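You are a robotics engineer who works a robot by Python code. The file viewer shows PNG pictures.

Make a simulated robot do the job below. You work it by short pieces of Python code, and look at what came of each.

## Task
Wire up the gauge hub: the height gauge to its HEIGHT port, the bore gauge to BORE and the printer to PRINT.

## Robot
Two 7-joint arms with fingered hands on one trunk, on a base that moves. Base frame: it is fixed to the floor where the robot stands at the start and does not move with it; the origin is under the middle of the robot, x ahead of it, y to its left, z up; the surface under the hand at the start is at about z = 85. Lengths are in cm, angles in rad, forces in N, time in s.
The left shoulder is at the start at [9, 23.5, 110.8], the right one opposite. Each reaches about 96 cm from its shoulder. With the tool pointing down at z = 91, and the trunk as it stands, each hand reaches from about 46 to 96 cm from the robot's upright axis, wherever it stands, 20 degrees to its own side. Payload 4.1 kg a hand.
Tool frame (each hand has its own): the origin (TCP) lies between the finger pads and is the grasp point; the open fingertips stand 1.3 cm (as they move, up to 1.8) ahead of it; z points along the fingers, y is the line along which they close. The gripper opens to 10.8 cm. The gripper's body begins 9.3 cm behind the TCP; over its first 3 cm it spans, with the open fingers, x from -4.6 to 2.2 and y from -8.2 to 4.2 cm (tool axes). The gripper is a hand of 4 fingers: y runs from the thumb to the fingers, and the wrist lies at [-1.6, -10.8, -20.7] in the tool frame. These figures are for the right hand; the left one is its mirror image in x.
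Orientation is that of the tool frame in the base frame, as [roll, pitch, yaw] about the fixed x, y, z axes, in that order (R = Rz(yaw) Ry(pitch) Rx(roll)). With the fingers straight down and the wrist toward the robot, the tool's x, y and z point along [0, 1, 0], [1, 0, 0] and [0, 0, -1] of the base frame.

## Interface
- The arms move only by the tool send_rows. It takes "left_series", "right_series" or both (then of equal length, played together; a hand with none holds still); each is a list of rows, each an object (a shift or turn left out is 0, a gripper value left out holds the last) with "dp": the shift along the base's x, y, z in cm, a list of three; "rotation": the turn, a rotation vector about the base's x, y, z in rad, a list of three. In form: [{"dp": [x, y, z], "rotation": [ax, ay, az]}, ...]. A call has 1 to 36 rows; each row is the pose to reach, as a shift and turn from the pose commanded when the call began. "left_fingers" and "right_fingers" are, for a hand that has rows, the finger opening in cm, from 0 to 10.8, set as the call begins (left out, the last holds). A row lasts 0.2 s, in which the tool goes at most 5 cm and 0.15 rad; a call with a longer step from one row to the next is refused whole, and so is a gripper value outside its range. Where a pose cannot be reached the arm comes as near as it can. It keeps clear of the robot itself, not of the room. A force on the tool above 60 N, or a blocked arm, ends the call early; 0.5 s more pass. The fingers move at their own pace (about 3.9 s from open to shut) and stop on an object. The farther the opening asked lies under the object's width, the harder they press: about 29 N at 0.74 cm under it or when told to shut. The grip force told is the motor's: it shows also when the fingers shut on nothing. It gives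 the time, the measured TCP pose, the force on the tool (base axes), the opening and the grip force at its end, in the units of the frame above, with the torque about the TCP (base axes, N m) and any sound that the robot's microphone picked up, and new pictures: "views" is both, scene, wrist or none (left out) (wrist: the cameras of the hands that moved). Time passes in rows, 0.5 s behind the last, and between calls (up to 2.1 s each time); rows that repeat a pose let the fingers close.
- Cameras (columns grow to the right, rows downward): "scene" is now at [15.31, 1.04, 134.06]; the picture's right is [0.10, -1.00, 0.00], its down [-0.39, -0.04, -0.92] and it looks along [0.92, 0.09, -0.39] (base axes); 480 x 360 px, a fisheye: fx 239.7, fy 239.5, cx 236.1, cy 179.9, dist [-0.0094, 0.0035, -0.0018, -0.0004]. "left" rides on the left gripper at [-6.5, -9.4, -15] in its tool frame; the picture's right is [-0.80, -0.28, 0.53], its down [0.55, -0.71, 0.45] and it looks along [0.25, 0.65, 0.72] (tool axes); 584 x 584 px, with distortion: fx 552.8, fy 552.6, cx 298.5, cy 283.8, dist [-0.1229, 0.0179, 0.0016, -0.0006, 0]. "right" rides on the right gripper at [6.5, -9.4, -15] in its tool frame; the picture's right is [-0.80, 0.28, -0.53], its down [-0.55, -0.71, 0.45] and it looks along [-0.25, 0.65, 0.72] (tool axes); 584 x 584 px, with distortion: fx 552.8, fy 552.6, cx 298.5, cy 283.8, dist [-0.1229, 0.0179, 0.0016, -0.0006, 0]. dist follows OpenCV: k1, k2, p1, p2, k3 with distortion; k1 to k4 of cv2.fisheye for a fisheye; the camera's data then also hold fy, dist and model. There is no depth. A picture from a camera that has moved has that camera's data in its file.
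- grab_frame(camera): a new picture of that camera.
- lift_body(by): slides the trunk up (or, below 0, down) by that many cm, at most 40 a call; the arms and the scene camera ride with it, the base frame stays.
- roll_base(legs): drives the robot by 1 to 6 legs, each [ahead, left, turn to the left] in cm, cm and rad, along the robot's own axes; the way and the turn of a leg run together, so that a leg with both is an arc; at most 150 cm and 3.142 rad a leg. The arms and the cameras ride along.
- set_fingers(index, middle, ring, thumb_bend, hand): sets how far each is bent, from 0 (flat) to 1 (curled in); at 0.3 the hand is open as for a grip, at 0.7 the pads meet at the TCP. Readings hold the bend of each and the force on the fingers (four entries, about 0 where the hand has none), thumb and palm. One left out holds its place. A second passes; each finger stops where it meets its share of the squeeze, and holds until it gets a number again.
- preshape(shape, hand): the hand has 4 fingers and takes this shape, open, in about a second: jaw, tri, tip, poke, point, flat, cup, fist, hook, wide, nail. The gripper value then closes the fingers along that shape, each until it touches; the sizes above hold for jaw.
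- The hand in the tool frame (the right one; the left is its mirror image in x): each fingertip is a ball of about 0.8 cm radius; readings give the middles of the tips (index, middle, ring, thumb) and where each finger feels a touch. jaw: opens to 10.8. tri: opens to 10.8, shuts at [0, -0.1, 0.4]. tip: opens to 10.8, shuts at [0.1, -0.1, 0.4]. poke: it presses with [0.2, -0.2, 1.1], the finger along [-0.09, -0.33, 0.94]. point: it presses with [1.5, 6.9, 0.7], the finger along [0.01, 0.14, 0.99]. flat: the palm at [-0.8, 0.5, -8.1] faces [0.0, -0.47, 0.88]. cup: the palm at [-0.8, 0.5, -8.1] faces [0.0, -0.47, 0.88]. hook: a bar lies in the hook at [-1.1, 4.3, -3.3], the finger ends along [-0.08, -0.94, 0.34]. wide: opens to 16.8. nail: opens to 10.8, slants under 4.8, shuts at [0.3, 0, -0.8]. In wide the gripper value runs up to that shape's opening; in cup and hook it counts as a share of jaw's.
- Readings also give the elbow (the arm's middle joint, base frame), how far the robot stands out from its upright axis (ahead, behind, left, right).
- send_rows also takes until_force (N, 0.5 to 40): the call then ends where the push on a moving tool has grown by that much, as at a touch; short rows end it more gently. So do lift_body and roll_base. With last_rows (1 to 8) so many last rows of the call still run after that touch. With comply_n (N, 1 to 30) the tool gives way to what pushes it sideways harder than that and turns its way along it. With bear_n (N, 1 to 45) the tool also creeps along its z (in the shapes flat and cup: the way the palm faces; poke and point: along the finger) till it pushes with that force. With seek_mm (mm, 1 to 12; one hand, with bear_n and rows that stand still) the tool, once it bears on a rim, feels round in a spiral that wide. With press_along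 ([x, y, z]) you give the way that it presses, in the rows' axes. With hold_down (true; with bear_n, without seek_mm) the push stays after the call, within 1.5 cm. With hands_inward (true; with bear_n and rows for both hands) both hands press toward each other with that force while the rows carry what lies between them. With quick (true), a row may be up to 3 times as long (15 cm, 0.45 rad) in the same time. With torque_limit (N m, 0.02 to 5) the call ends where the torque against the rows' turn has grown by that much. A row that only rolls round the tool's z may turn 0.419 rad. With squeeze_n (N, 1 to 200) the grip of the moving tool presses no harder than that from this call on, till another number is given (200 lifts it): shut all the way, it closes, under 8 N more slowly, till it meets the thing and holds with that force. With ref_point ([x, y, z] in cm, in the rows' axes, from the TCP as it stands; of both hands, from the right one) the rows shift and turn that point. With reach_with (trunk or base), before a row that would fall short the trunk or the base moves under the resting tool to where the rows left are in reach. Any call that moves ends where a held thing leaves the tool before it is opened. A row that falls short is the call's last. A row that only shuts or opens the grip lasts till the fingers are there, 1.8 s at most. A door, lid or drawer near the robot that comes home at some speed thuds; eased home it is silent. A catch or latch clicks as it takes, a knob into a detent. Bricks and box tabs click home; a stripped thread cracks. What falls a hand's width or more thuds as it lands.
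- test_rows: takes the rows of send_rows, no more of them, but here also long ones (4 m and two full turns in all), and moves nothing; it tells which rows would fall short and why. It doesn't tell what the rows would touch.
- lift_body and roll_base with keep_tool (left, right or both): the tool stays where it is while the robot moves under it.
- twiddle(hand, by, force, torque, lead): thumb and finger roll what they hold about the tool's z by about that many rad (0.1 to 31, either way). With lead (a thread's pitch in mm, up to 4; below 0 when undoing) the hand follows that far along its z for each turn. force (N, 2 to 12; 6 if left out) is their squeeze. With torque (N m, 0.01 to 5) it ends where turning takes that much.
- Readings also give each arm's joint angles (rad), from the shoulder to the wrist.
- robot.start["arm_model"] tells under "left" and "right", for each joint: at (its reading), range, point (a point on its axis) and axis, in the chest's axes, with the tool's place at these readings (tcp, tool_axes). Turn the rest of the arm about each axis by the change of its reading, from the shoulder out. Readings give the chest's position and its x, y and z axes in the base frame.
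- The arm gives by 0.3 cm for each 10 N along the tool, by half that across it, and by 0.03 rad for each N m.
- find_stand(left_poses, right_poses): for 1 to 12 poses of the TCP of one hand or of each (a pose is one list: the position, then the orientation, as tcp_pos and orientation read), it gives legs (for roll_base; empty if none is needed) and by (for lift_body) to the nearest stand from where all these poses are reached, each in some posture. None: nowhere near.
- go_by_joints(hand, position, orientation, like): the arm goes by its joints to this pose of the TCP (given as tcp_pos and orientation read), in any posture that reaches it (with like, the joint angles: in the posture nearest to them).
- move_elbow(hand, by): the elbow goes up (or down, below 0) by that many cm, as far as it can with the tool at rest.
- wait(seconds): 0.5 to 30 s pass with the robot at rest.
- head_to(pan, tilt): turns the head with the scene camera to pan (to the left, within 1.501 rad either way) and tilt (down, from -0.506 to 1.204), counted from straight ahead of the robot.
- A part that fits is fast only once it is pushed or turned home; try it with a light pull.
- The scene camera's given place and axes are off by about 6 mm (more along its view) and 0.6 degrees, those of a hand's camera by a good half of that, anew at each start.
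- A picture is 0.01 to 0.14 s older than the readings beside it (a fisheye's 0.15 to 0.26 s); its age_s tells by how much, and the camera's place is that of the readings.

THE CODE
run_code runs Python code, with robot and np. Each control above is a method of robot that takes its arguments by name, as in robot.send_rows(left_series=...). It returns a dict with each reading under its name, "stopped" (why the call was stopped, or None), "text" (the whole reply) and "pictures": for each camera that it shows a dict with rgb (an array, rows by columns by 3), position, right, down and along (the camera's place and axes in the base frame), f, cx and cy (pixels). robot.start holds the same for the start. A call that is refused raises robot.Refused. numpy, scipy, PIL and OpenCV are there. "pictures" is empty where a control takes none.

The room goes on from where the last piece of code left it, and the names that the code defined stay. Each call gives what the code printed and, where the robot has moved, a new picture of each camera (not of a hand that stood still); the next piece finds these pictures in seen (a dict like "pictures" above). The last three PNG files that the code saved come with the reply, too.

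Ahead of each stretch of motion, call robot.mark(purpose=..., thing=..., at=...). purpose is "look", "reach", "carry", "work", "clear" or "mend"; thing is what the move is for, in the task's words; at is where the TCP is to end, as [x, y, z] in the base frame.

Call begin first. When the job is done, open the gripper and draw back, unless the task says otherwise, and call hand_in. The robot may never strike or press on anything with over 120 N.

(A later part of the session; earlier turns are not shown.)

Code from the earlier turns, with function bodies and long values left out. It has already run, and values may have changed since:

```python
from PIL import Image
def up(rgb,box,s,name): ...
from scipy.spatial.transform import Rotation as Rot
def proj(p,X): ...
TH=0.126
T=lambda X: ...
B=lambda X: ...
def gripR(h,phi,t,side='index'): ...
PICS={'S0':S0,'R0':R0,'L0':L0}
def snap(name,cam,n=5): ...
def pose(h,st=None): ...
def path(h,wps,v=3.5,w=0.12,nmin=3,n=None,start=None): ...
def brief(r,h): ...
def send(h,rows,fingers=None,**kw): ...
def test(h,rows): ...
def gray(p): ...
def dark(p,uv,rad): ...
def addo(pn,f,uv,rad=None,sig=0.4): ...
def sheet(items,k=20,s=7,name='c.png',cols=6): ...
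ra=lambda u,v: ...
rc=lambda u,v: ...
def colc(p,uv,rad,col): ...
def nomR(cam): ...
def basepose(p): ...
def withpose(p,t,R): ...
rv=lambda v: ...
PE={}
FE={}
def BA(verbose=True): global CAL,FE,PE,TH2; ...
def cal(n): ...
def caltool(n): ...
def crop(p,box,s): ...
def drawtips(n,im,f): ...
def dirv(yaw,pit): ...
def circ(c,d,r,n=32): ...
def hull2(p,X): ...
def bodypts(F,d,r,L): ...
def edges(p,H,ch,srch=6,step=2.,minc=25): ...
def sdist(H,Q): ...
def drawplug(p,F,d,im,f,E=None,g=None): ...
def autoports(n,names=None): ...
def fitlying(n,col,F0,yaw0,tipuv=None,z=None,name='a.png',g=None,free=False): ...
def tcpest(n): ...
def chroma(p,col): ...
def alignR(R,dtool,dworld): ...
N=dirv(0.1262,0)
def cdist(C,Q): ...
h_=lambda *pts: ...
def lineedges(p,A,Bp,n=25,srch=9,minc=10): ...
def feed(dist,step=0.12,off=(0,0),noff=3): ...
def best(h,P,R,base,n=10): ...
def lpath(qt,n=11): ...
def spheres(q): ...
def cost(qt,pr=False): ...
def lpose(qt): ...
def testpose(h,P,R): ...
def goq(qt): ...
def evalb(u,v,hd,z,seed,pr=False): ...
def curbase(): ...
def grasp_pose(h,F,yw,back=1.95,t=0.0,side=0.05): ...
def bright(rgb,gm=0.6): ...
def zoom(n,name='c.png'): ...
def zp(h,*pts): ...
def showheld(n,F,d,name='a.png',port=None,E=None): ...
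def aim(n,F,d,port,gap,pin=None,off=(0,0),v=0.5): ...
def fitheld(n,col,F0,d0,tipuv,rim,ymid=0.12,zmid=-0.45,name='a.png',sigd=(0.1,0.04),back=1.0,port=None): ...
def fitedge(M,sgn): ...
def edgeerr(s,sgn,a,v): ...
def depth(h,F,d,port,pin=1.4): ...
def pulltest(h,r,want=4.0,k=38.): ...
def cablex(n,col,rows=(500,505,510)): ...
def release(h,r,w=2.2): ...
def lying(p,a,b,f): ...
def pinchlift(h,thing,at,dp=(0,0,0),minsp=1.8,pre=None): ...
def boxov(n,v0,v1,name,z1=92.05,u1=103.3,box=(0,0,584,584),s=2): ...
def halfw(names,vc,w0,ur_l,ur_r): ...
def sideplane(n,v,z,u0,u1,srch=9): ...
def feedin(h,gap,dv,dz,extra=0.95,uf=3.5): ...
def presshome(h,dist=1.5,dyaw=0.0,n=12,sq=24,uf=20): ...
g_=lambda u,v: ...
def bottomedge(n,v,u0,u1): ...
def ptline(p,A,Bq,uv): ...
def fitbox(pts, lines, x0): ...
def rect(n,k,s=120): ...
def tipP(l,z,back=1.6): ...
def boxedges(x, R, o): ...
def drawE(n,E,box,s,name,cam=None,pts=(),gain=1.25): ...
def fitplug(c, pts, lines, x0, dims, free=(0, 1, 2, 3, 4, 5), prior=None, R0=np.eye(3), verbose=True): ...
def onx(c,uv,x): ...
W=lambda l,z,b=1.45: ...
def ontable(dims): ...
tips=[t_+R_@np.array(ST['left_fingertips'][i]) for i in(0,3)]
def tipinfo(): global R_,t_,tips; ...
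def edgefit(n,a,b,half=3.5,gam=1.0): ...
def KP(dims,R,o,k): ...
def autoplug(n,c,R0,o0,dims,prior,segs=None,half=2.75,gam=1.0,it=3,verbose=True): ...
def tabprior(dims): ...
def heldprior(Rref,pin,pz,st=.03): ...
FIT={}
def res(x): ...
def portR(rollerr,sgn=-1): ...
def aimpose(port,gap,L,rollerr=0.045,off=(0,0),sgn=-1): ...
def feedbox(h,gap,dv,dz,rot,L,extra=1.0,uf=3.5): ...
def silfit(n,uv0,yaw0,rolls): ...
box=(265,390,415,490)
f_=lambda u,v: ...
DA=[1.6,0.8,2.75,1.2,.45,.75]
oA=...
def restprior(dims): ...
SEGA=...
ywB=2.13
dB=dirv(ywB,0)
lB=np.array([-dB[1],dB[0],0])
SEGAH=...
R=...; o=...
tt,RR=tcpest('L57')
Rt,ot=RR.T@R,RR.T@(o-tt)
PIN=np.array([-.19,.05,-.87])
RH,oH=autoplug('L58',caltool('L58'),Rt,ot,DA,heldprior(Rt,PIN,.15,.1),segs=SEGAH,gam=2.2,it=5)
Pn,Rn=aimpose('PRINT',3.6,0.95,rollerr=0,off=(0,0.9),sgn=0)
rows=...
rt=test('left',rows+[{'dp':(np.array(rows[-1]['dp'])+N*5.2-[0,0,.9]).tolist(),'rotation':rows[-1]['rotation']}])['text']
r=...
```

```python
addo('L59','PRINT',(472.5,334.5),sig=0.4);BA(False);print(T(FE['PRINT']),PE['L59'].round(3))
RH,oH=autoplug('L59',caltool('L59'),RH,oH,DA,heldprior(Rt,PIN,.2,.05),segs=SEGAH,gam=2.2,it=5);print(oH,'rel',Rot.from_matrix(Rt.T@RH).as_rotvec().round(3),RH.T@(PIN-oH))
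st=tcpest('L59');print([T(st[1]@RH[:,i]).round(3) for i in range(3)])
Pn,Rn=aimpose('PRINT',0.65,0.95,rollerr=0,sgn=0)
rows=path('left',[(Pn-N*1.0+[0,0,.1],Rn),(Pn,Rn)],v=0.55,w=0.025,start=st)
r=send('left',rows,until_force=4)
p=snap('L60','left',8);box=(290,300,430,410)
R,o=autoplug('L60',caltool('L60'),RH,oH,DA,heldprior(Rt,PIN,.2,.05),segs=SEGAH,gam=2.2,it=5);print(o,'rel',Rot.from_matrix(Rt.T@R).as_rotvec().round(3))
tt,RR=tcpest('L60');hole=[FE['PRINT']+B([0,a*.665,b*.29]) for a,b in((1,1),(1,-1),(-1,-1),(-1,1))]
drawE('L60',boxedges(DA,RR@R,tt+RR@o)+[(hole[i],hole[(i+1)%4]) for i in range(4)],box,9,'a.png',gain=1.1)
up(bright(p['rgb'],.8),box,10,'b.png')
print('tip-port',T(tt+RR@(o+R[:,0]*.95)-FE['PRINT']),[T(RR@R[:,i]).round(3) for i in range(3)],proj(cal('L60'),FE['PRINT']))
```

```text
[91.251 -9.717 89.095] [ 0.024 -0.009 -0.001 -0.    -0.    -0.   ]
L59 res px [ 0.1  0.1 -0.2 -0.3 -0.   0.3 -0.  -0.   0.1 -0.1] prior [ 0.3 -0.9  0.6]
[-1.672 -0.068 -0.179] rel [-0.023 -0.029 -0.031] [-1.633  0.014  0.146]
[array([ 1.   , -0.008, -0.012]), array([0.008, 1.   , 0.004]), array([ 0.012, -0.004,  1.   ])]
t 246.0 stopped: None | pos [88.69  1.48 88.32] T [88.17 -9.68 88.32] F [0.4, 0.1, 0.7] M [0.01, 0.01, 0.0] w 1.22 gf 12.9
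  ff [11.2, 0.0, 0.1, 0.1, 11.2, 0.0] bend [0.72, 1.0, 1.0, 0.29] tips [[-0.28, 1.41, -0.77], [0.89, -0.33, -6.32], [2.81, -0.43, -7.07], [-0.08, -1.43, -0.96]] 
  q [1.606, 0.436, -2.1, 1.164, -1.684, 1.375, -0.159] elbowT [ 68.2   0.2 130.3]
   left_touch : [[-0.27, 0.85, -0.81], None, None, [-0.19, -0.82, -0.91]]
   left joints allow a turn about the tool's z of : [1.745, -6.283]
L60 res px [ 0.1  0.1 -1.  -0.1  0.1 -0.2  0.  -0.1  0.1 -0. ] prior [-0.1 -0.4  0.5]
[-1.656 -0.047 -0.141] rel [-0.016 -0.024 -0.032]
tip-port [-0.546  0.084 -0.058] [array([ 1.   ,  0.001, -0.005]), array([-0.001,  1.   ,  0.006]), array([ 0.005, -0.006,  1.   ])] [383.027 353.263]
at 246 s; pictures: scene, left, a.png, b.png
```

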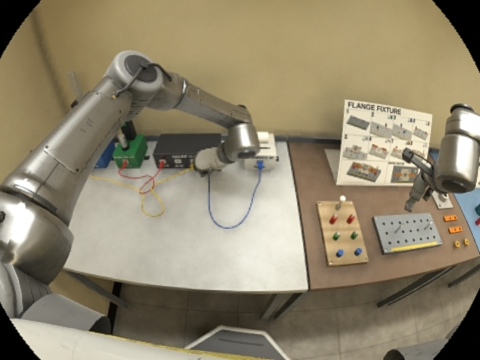

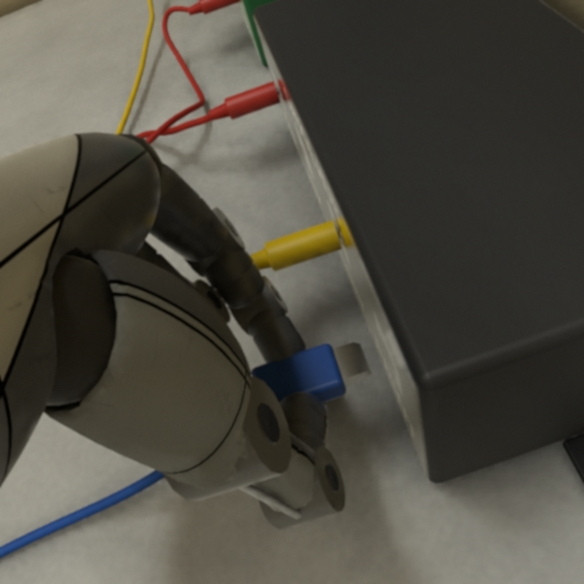

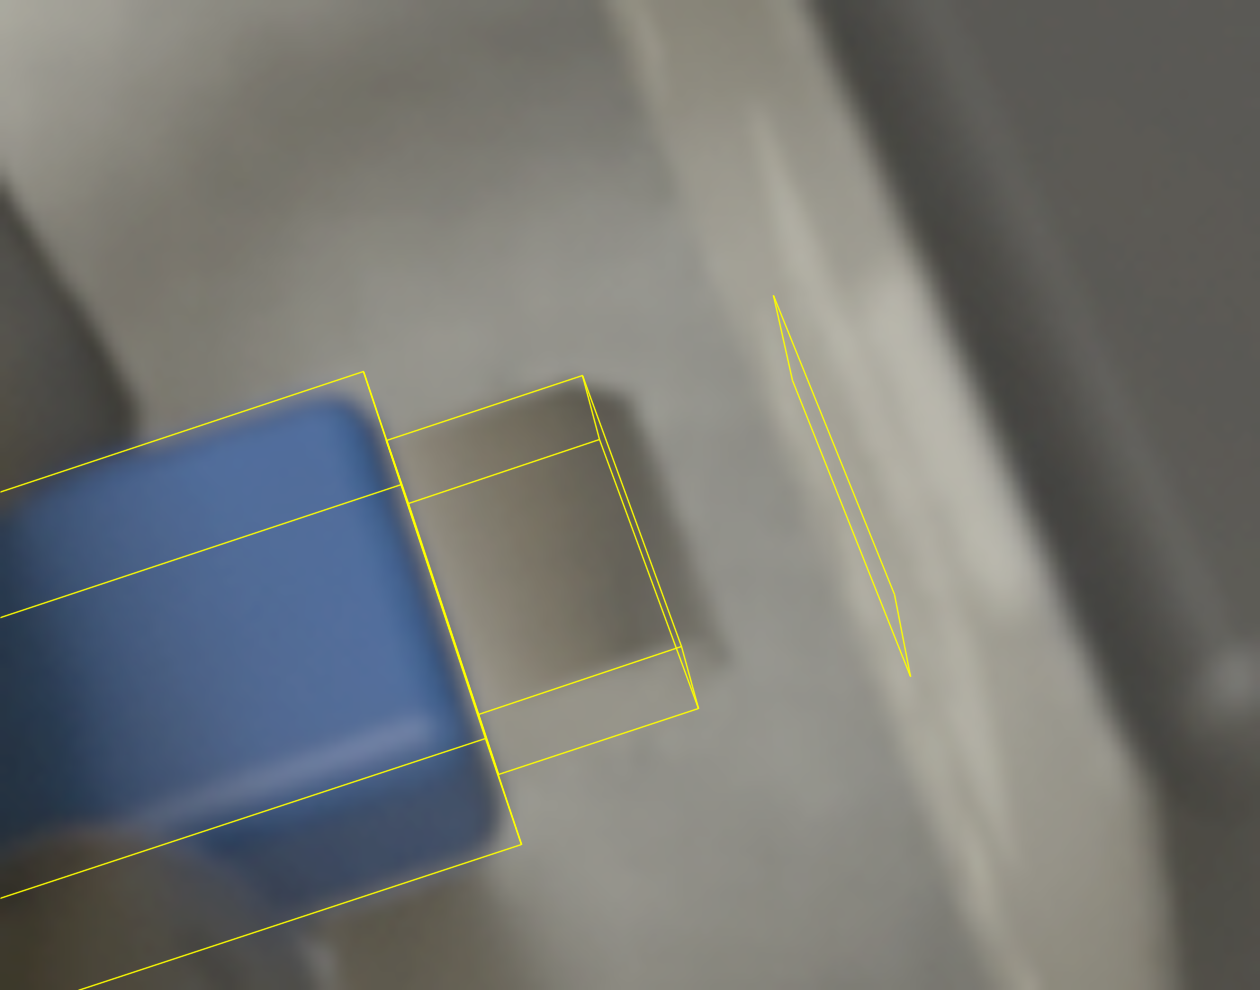

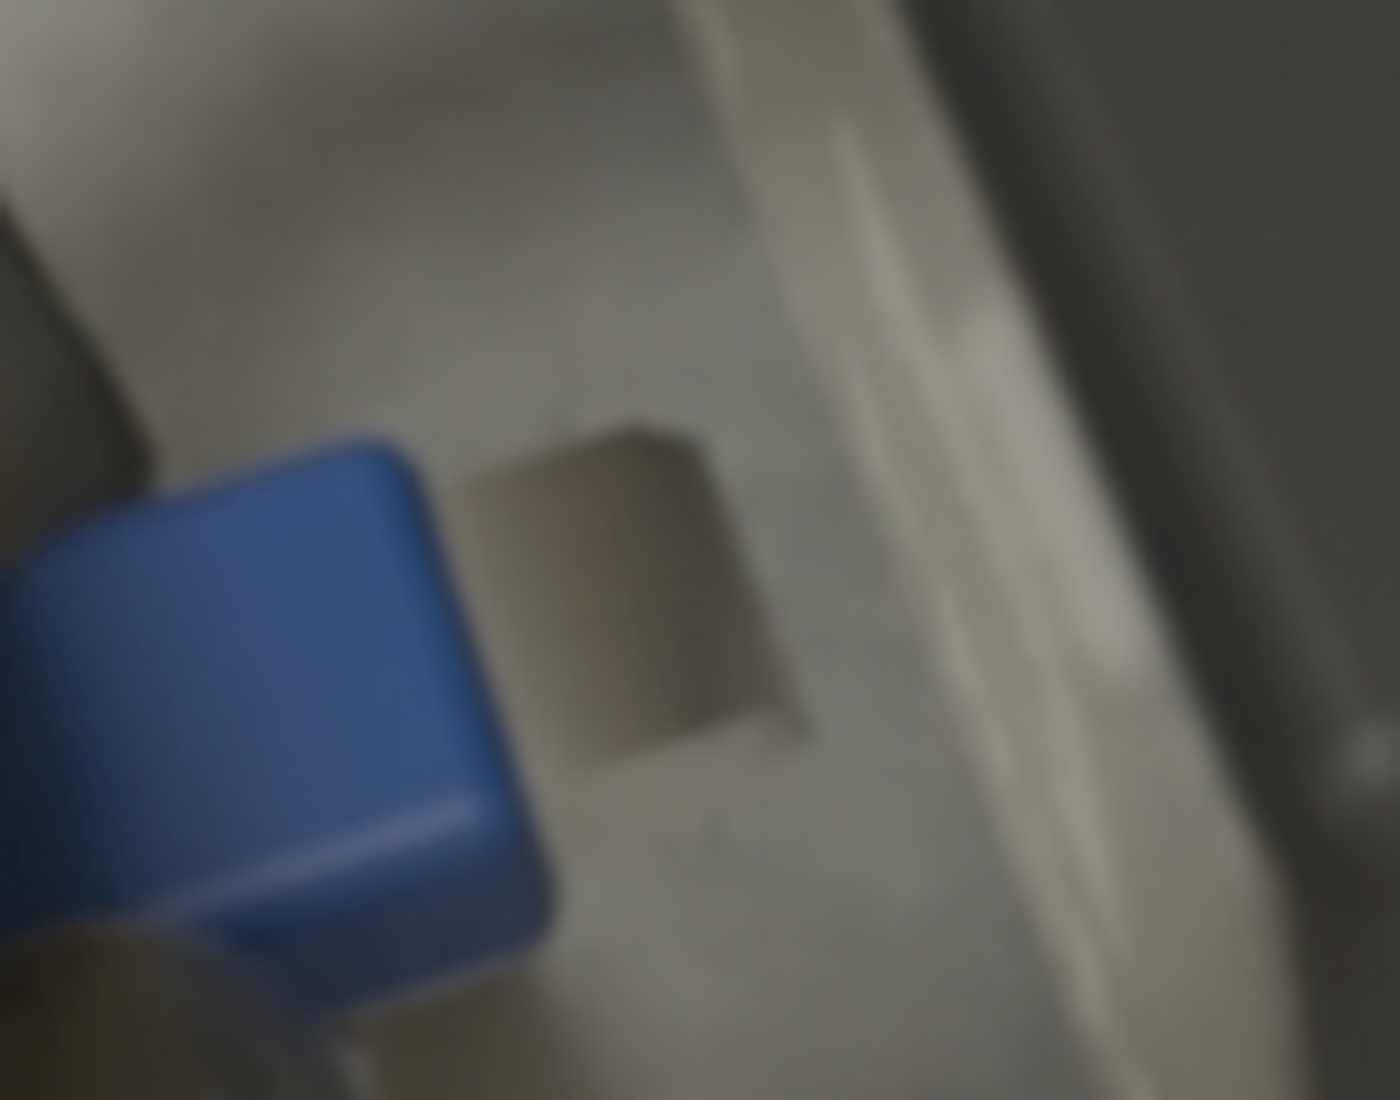

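```python
robot.mark(purpose='work',thing='printer lead into the hub PRINT port',at=(pose('left')[0]+N*1.6).round(1).tolist())
r=feedbox('left',0.7,-0.12,0.02,[0,0,0],0.95,extra=0.85)
p=snap('L61','left',6);tt,RR=tcpest('L61');print('tip-port',T(tt+RR@(oH+RH[:,0]*.95)-FE['PRINT']),'F',T(r['left_contact_force']),r.get('heard'))
drawE('L61',boxedges(DA,RR@RH,tt+RR@oH)+[(hole[i],hole[(i+1)%4]) for i in range(4)],(245,305,405,425),8,'a.png',gain=1.1)
up(bright(p['rgb'],.8),(245,305,405,425),8,'b.png')
```

```text
t 248.8 stopped: stopped in row 12 (left hand): the force on the tool changed by as much as was asked; the commanded pose now lies on the row's line, as far along as the tool got | pos [89.66  1.49 88.43] T [89.14 -9.79 88.43] F [-0.9, 0.1, 0.3] M [0.01, 0.02, 0.0] w 1.2 gf 13.3
  ff [11.6, 0.0, 0.1, 0.1, 11.1, 0.1] bend [0.72, 1.0, 1.0, 0.29] tips [[-0.28, 1.41, -0.77], [0.89, -0.33, -6.32], [2.81, -0.43, -7.07], [-0.1, -1.31, -0.91]] 
  q [1.599, 0.428, -2.096, 1.124, -1.681, 1.375, -0.187] elbowT [ 68.3  -0.1 129.9]
   left_touch : [[-0.25, 0.81, -0.87], None, None, [-0.16, -0.8, -0.9]]
   left joints allow a turn about the tool's z of : [1.745, -3.491]
   stopped in row 12 (left hand) : the force on the tool changed by as much as was asked; the commanded pose now lies on the row's line, as far along as the tool got
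tip-port [ 0.341 -0.067  0.035] F [-0.88   0.212  0.3  ] None
at 249 s; pictures: scene, left, a.png, b.png
```

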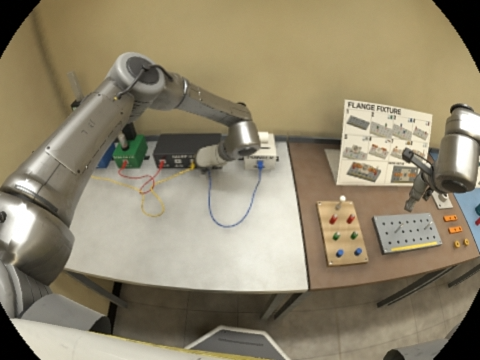

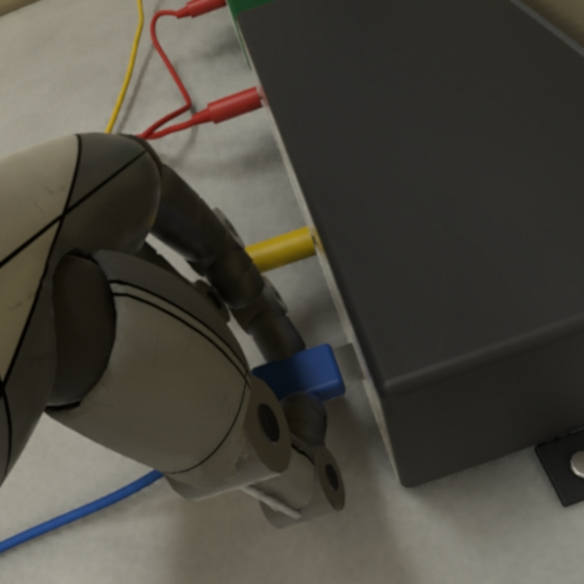

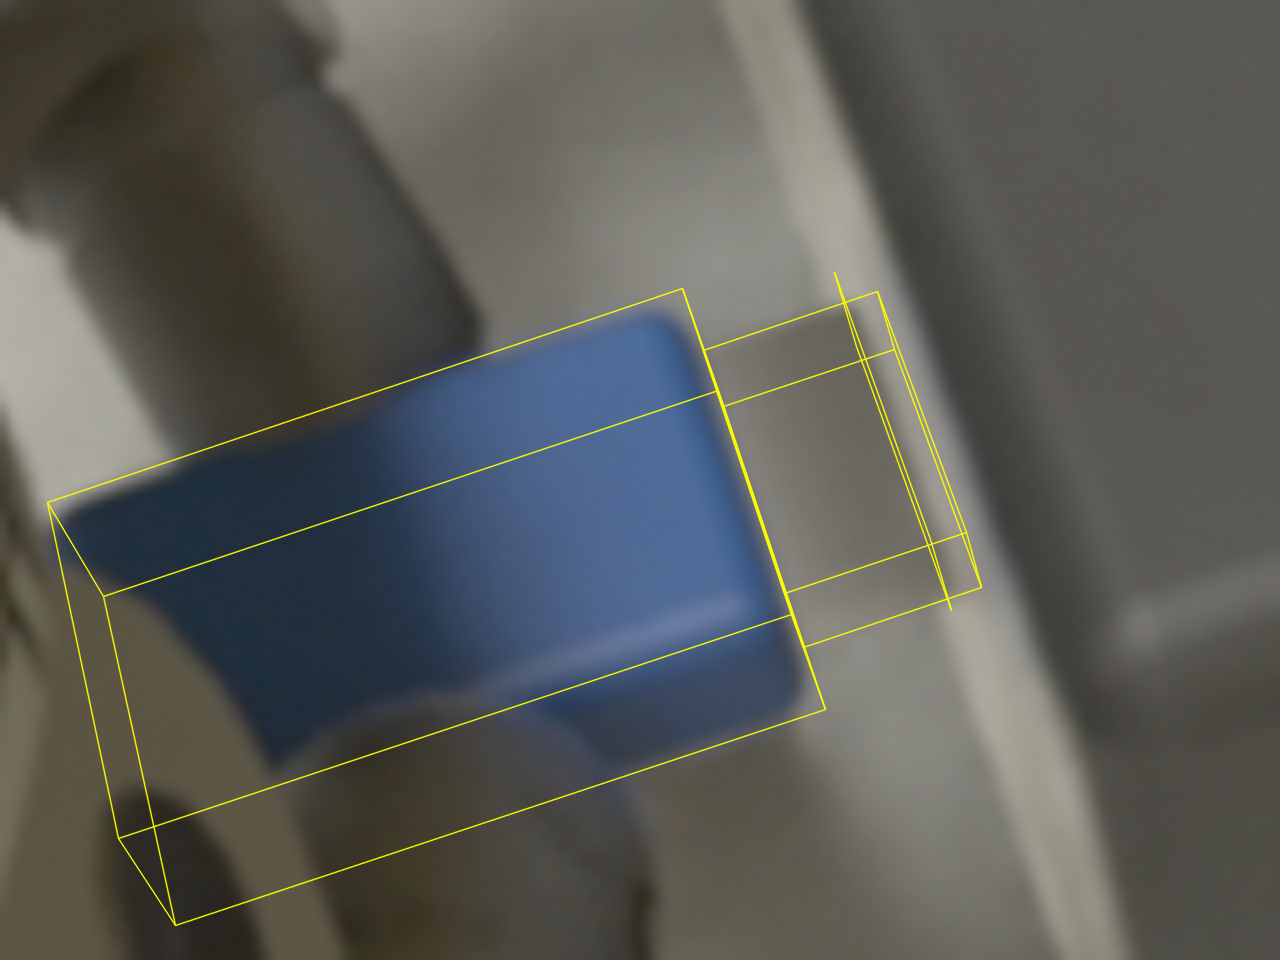

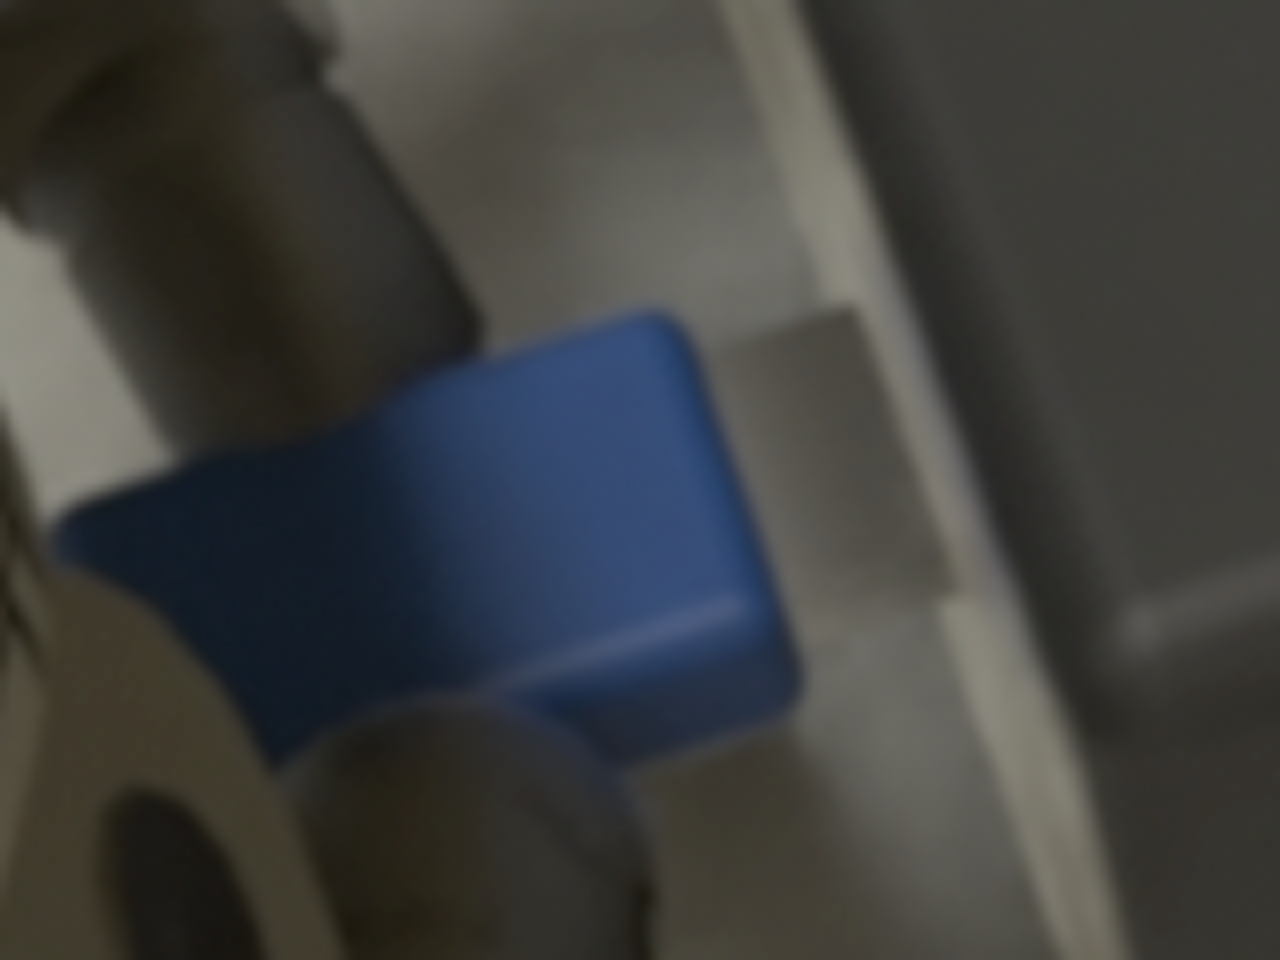

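```python
rows=[{'dp':(N*1.25*(i+1)/11).tolist()} for i in range(11)]
r=send('left',rows,fingers=0,squeeze_n=22,until_force=19)
p=snap('L62','left',6);tt,RR=tcpest('L62');print('tip-port',T(tt+RR@(oH+RH[:,0]*.95)-FE['PRINT']),'F',T(r['left_contact_force']),r.get('heard'))
up(bright(p['rgb'],.7),(235,305,395,425),8,'b.png')
```

```text
t 251.3 stopped: None | pos [90.53  1.58 88.39] T [90.01 -9.81 88.39] F [-11.0, -1.3, -0.2] M [0.01, -0.06, -0.04] w 1.23 gf 22.0
  ff [20.6, 0.0, 0.0, 0.1, 20.2, 0.0] bend [0.72, 1.0, 1.0, 0.27] tips [[-0.26, 1.44, -0.85], [0.89, -0.33, -6.32], [2.81, -0.43, -7.07], [-0.1, -1.31, -0.91]] 
  q [1.588, 0.419, -2.093, 1.077, -1.677, 1.372, -0.223] elbowT [ 68.5  -0.6 129.4]
   left_touch : [[-0.13, 0.9, -0.86], None, None, [-0.22, -0.72, -0.88]]
   left joints allow a turn about the tool's z of : [1.745, -3.491]
   heard : snap
tip-port [ 1.168 -0.07   0.011] F [-11.076   0.093  -0.2  ] snap
at 251 s; pictures: scene, left, b.png
```

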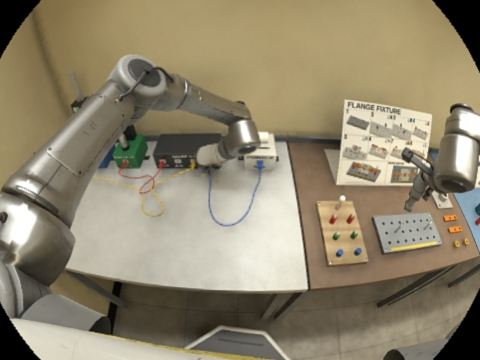

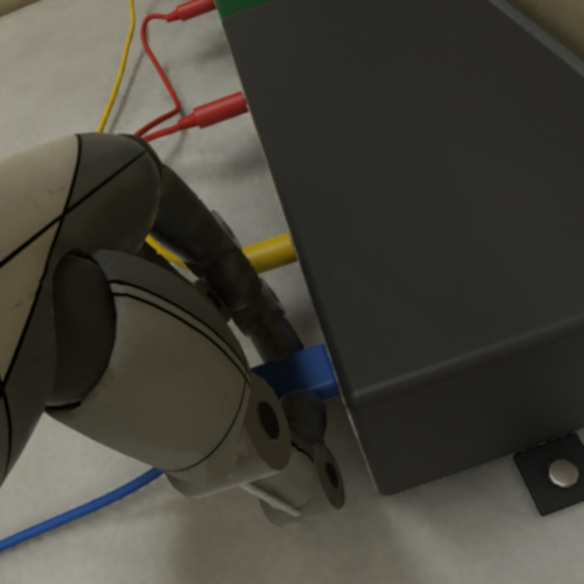

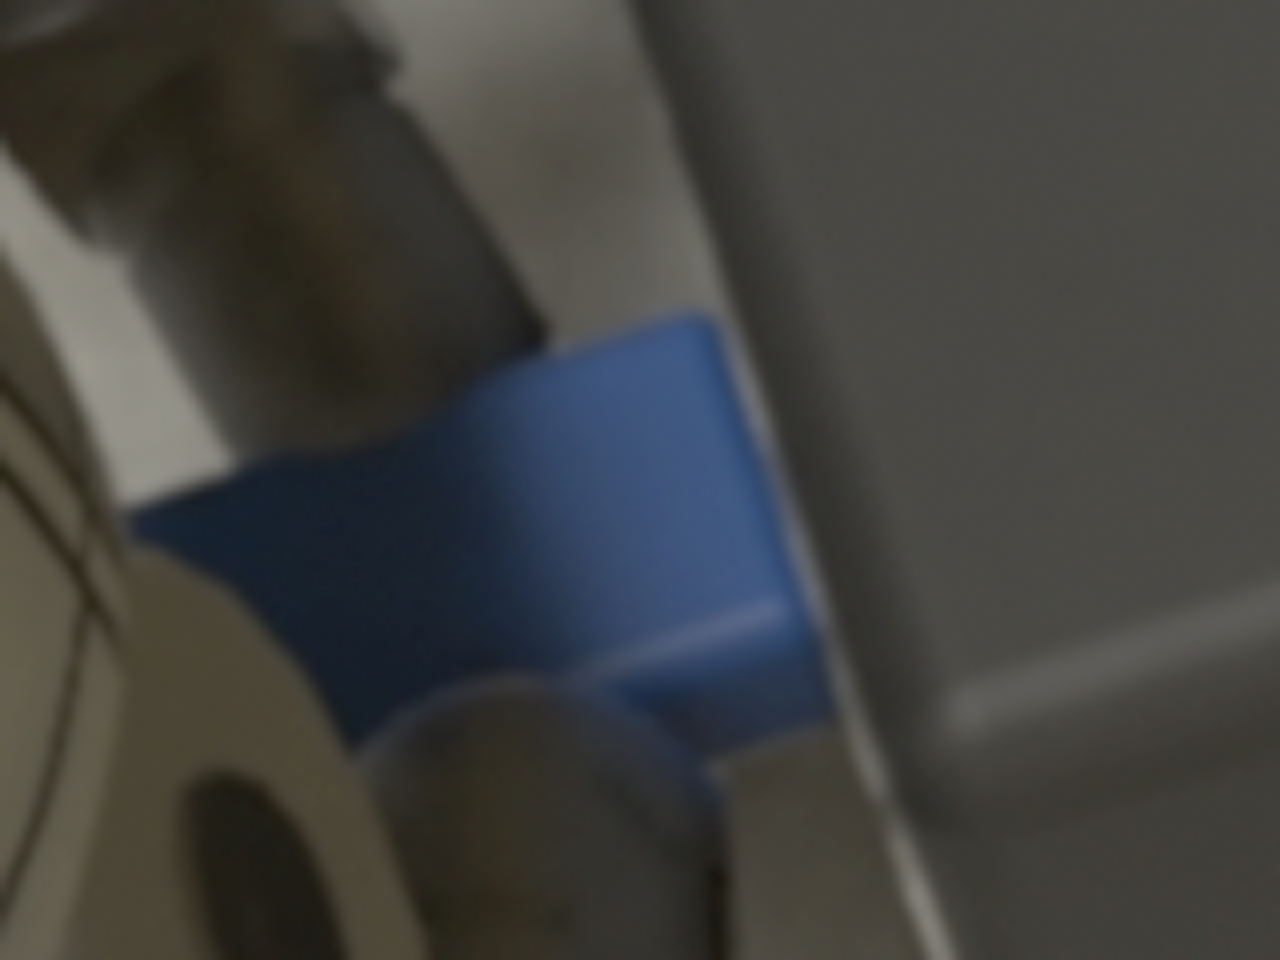

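```python
r=pulltest('left',r,want=3.8,k=21.5)
p=snap('L63','left',5);print('F',T(r['left_contact_force']),r.get('left_mean force'),r.get('heard'))
up(bright(p['rgb'],.7),(235,305,395,425),6,'b.png')
```

```text
t 252.5 stopped: None | pos [90.28  1.49 88.26] T [89.75 -9.87 88.26] F [1.5, 1.1, 0.3] M [-0.03, 0.03, -0.04] w 1.22 gf 21.6
  ff [21.0, 0.0, 0.0, 0.0, 20.4, 0.0] bend [0.72, 1.0, 1.0, 0.27] tips [[-0.26, 1.44, -0.85], [0.89, -0.33, -6.32], [2.81, -0.43, -7.07], [-0.1, -1.31, -0.91]] 
  q [1.592, 0.422, -2.093, 1.096, -1.681, 1.372, -0.209] elbowT [ 68.4  -0.4 129.8]
   left_mean force : [1.64, 0.91, -0.04]
   left_touch : [[-0.17, 0.94, -0.86], None, None, [-0.18, -0.63, -0.92]]
   right_mean force : [-0.07, -0.34, -0.08]
   left joints allow a turn about the tool's z of : [1.745, -3.491]
F [1.626 0.903 0.3  ] [1.64, 0.91, -0.04] None
at 253 s; pictures: scene, b.png
```

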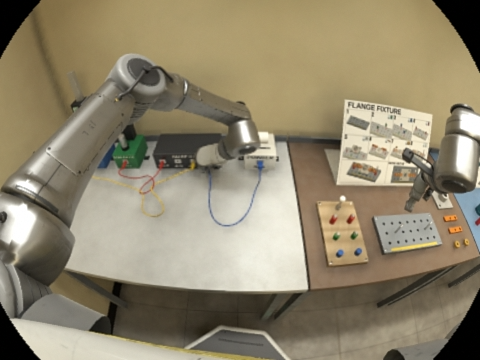

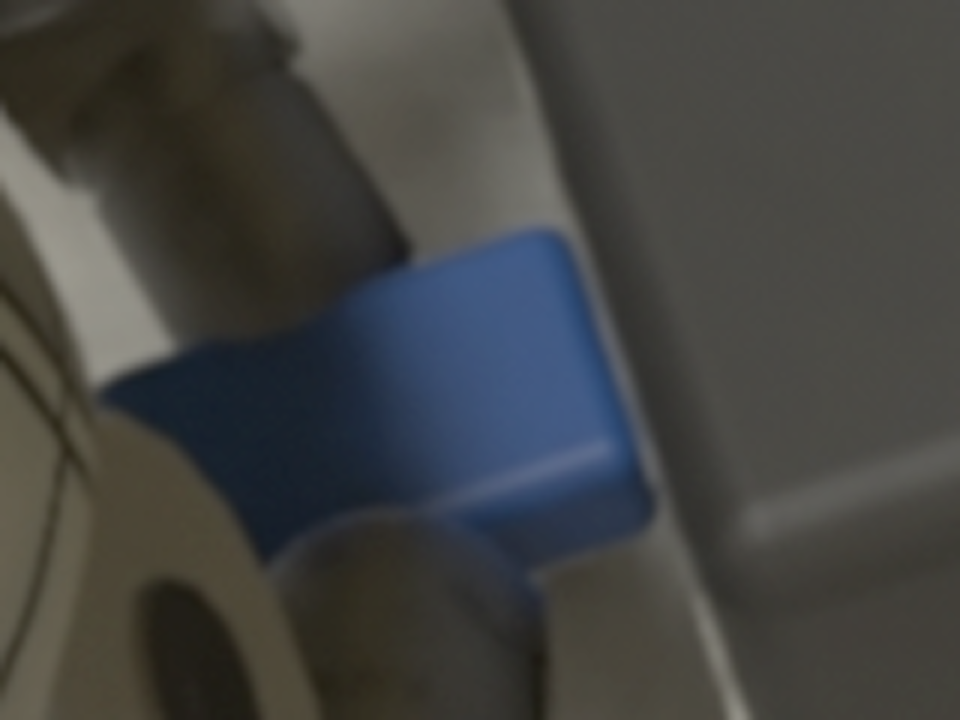

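```python
r=send('left',[{'dp':(-N*a).tolist()} for a in (.07,.12,.12)])
f=np.array(r['left_contact_force'])@N;u_=T(pose('left')[0])[0];print(f,u_)
if f>2.6 and u_>89.5:
    p0,R0_=pose('left');Pe=B([72,-6,103])
    robot.mark(purpose='clear',thing='hub plug of the printer lead',at=Pe.round(1).tolist())
    r=release('left',r,2.5)
    p0,R0_=pose('left')
    rows=path('left',[(p0+B([-0.9,0,3.0]),R0_),(p0+B([-5,0.5,8]),R0_),(Pe,R0_)],v=2.0)
    rt=test('left',rows)['text']
    if 'every row is in reach' in rt and r['left_grip_width']>2.1:
        r=send('left',rows)
        p=snap('L64','left',8);s=snap('S44','scene',8)
        Image.fromarray(bright(p['rgb'],.7)).resize((1168,1168),Image.BICUBIC).save('a.png')
        Image.fromarray(s['rgb']).resize((1440,1080),Image.BICUBIC).save('b.png')
```

```text
t 253.2 stopped: None | pos [90.25  1.48 88.26] T [89.72 -9.87 88.26] F [4.5, 0.8, 0.6] M [0.01, 0.01, -0.04] w 1.18 gf 21.9
  ff [21.0, 0.0, 0.0, 0.1, 20.6, 0.1] bend [0.72, 1.0, 1.0, 0.27] tips [[-0.26, 1.44, -0.85], [0.89, -0.33, -6.32], [2.81, -0.43, -7.07], [-0.1, -1.31, -0.91]] 
  q [1.593, 0.424, -2.093, 1.1, -1.682, 1.372, -0.206] elbowT [ 68.4  -0.4 129.4]
   left_touch : [[-0.21, 0.85, -0.85], None, None, [-0.2, -0.88, -0.92]]
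   left joints allow a turn about the tool's z of : [1.745, -3.491]
4.564905268840705 89.72052976717183
t 254.3 stopped: None | pos [90.31  1.66 88.3 ] T [89.8 -9.7 88.3] F [0.0, 0.0, -0.4] M [0.04, -0.04, 0.0] w 2.54 gf 0.1
  ff [0.0, 0.1, 0.0, 0.2, 0.1, 0.0] bend [0.7, 0.98, 1.0, 0.3] tips [[-0.12, 2.04, -0.79], [0.87, -0.36, -5.96], [2.67, -0.51, -6.7], [0.06, -2.04, -0.88]] 
  q [1.593, 0.424, -2.093, 1.1, -1.681, 1.372, -0.208] elbowT [ 68.4  -0.4 129.4]
   left_mean force : [0.91, -0.14, -0.16]
   right_mean force : [0.29, 0.23, -0.11]
   left joints allow a turn about the tool's z of : [1.745, -3.491]
13 rows: every row is in reach
left fingertips at the last pose, as now bent (base frame): [[71.5, 4.9, 103.8], [69.4, 2.0, 108.2], [67.5, 1.4, 108.3], [72.1, 0.9, 103.8]]
t 257.4 stopped: None | pos [ 72.01   3.1  102.94] T [ 71.83  -5.97 102.94] F [0.4, 0.4, 0.3] M [0.0, 0.0, -0.02] w 2.65 gf 0.0
  ff [0.1, 0.1, 0.0, 0.0, 0.0, 0.0] bend [0.7, 0.93, 0.95, 0.3] tips [[-0.17, 2.16, -0.88], [0.94, -0.38, -5.07], [2.71, -0.84, -5.97], [0.0, -2.03, -0.92]] 
  q [1.918, 0.714, -2.065, 1.95, -1.602, 1.525, 0.229] elbowT [ 65.    6.8 144.8]
   left joints allow a turn about the tool's z of : [1.92, -3.142]
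at 257 s; pictures: scene, left, a.png, b.png
```

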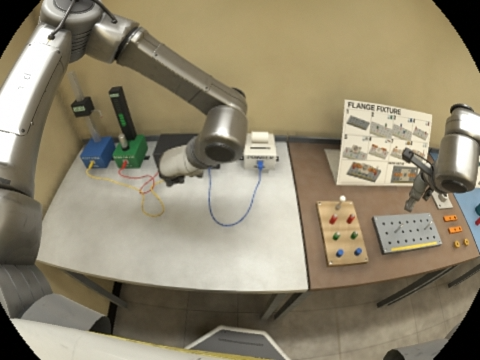

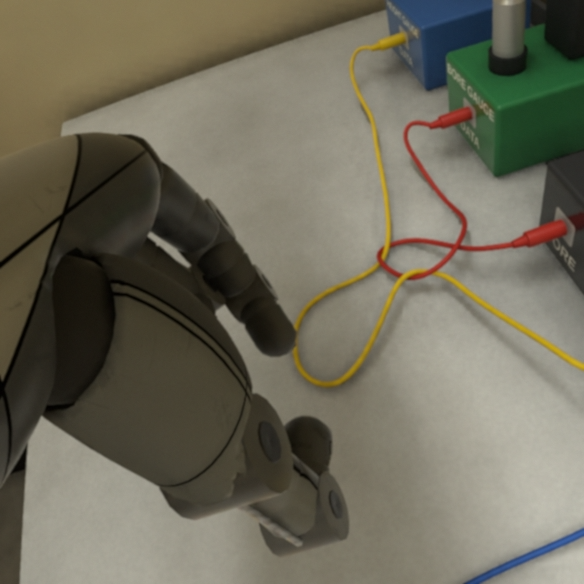

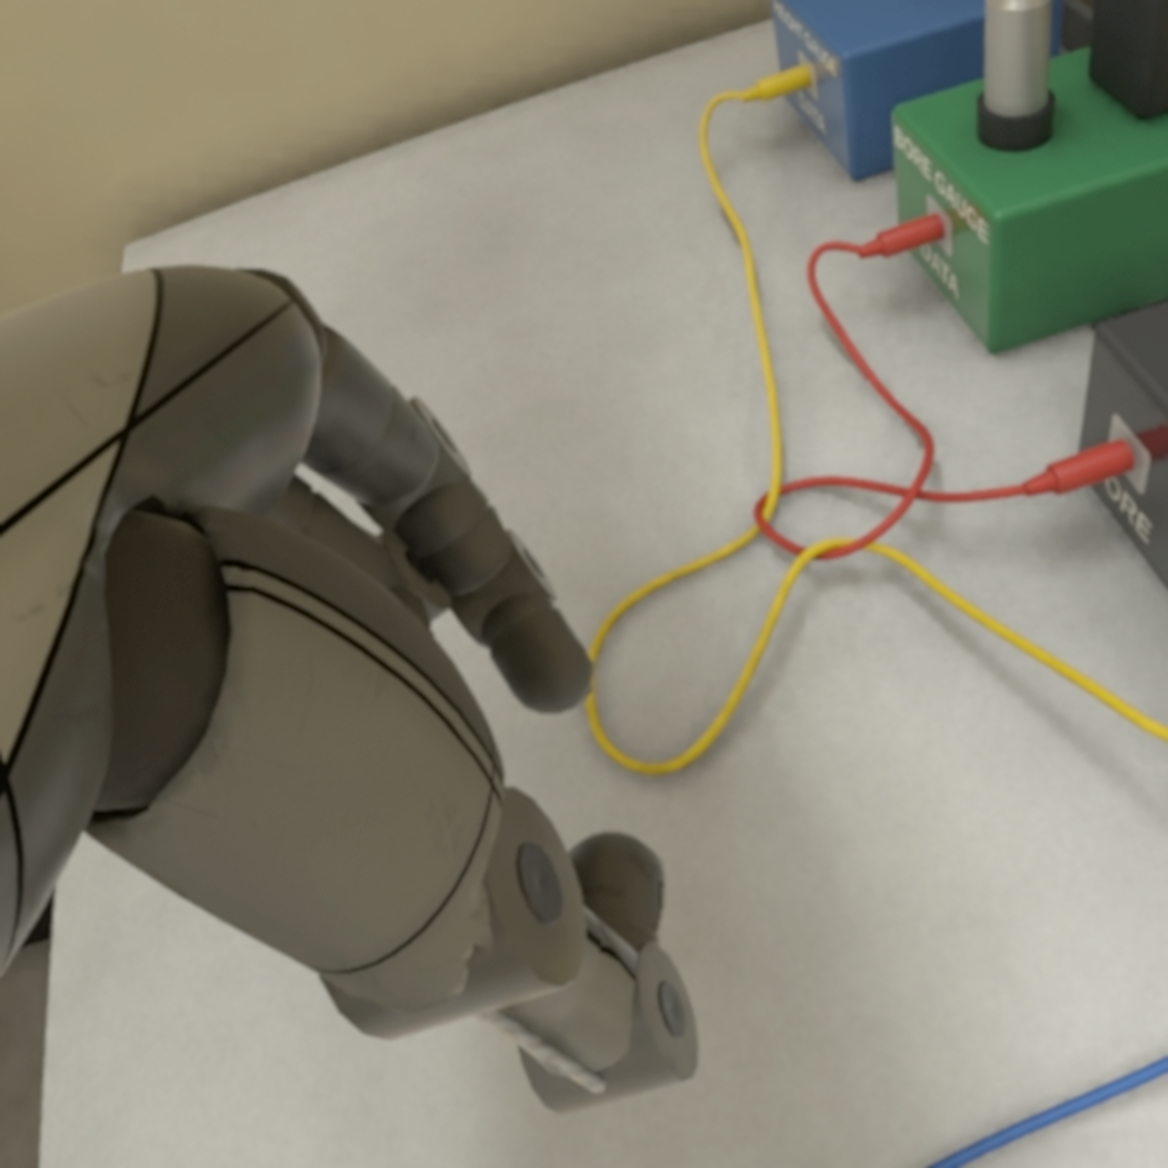

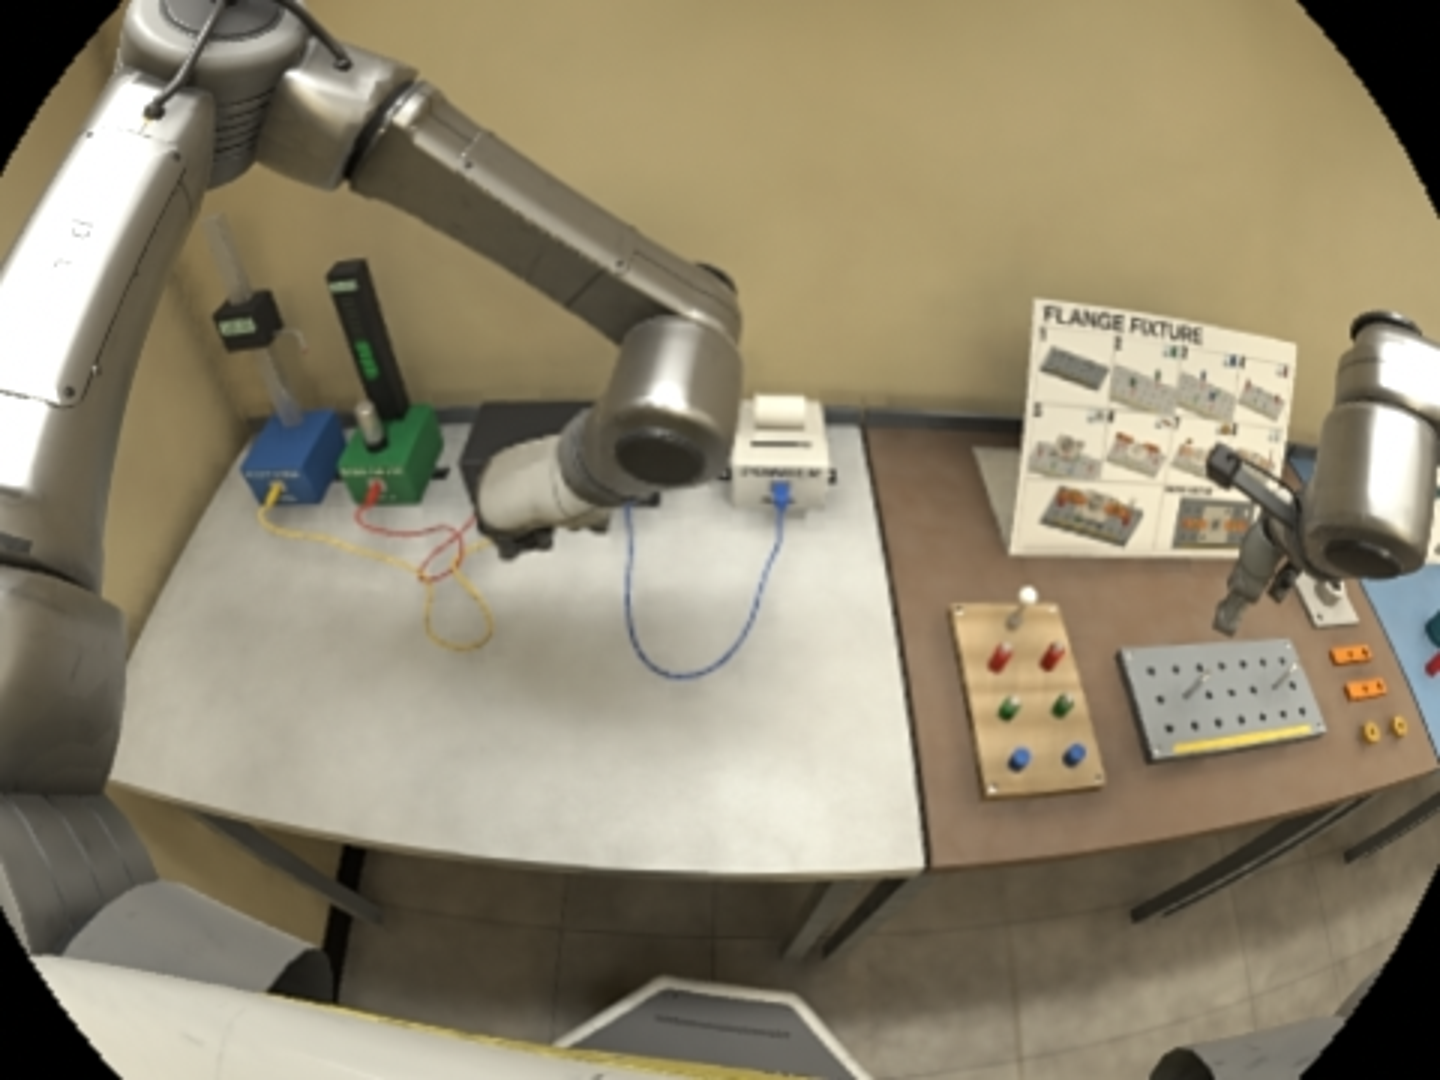

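```python
Pe=B([63,14,104]);robot.mark(purpose='clear',thing='gauge hub',at=Pe.round(1).tolist())
rows=path('left',[(Pe,gripR('left',TH+0.55,0.3))],v=3.0)
rt=test('left',rows)['text']
if 'every row is in reach' in rt:
    r=send('left',rows,fingers=7)
    p=snap('L65','left',6);s=snap('S45','scene',10)
    Image.fromarray(s['rgb']).resize((1440,1080),Image.BICUBIC).save('b.png')
    up(s['rgb'],(75,125,290,235),7,'a.png')
    Image.fromarray(PICS['S0']['rgb']).resize((960,720),Image.BICUBIC).save('c.png')
```

```text
8 rows: every row is in reach
left fingertips at the last pose, as now bent (base frame): [[59.5, 23.3, 104.8], [59.2, 19.9, 108.6], [57.9, 18.3, 109.0], [61.9, 19.9, 104.9]]
t 259.6 stopped: None | pos [ 60.76  21.67 104.  ] T [ 63.    13.86 104.  ] F [-0.3, 0.2, 0.1] M [-0.01, -0.05, 0.01] w 7.02 gf 0.1
  ff [0.0, 0.1, 0.1, 0.0, 0.1, 0.0] bend [0.44, 0.93, 0.95, 0.45] tips [[0.05, 4.17, 0.31], [0.94, -0.38, -5.07], [2.71, -0.84, -5.97], [0.43, -4.32, 0.18]] 
  q [1.881, 1.253, -2.201, 2.189, -1.599, 1.588, 0.356] elbowT [ 56.6  25.7 144.7]
   left joints allow a turn about the tool's z of : [1.047, -3.142]
at 260 s; pictures: scene, left, b.png, a.png, c.png
```

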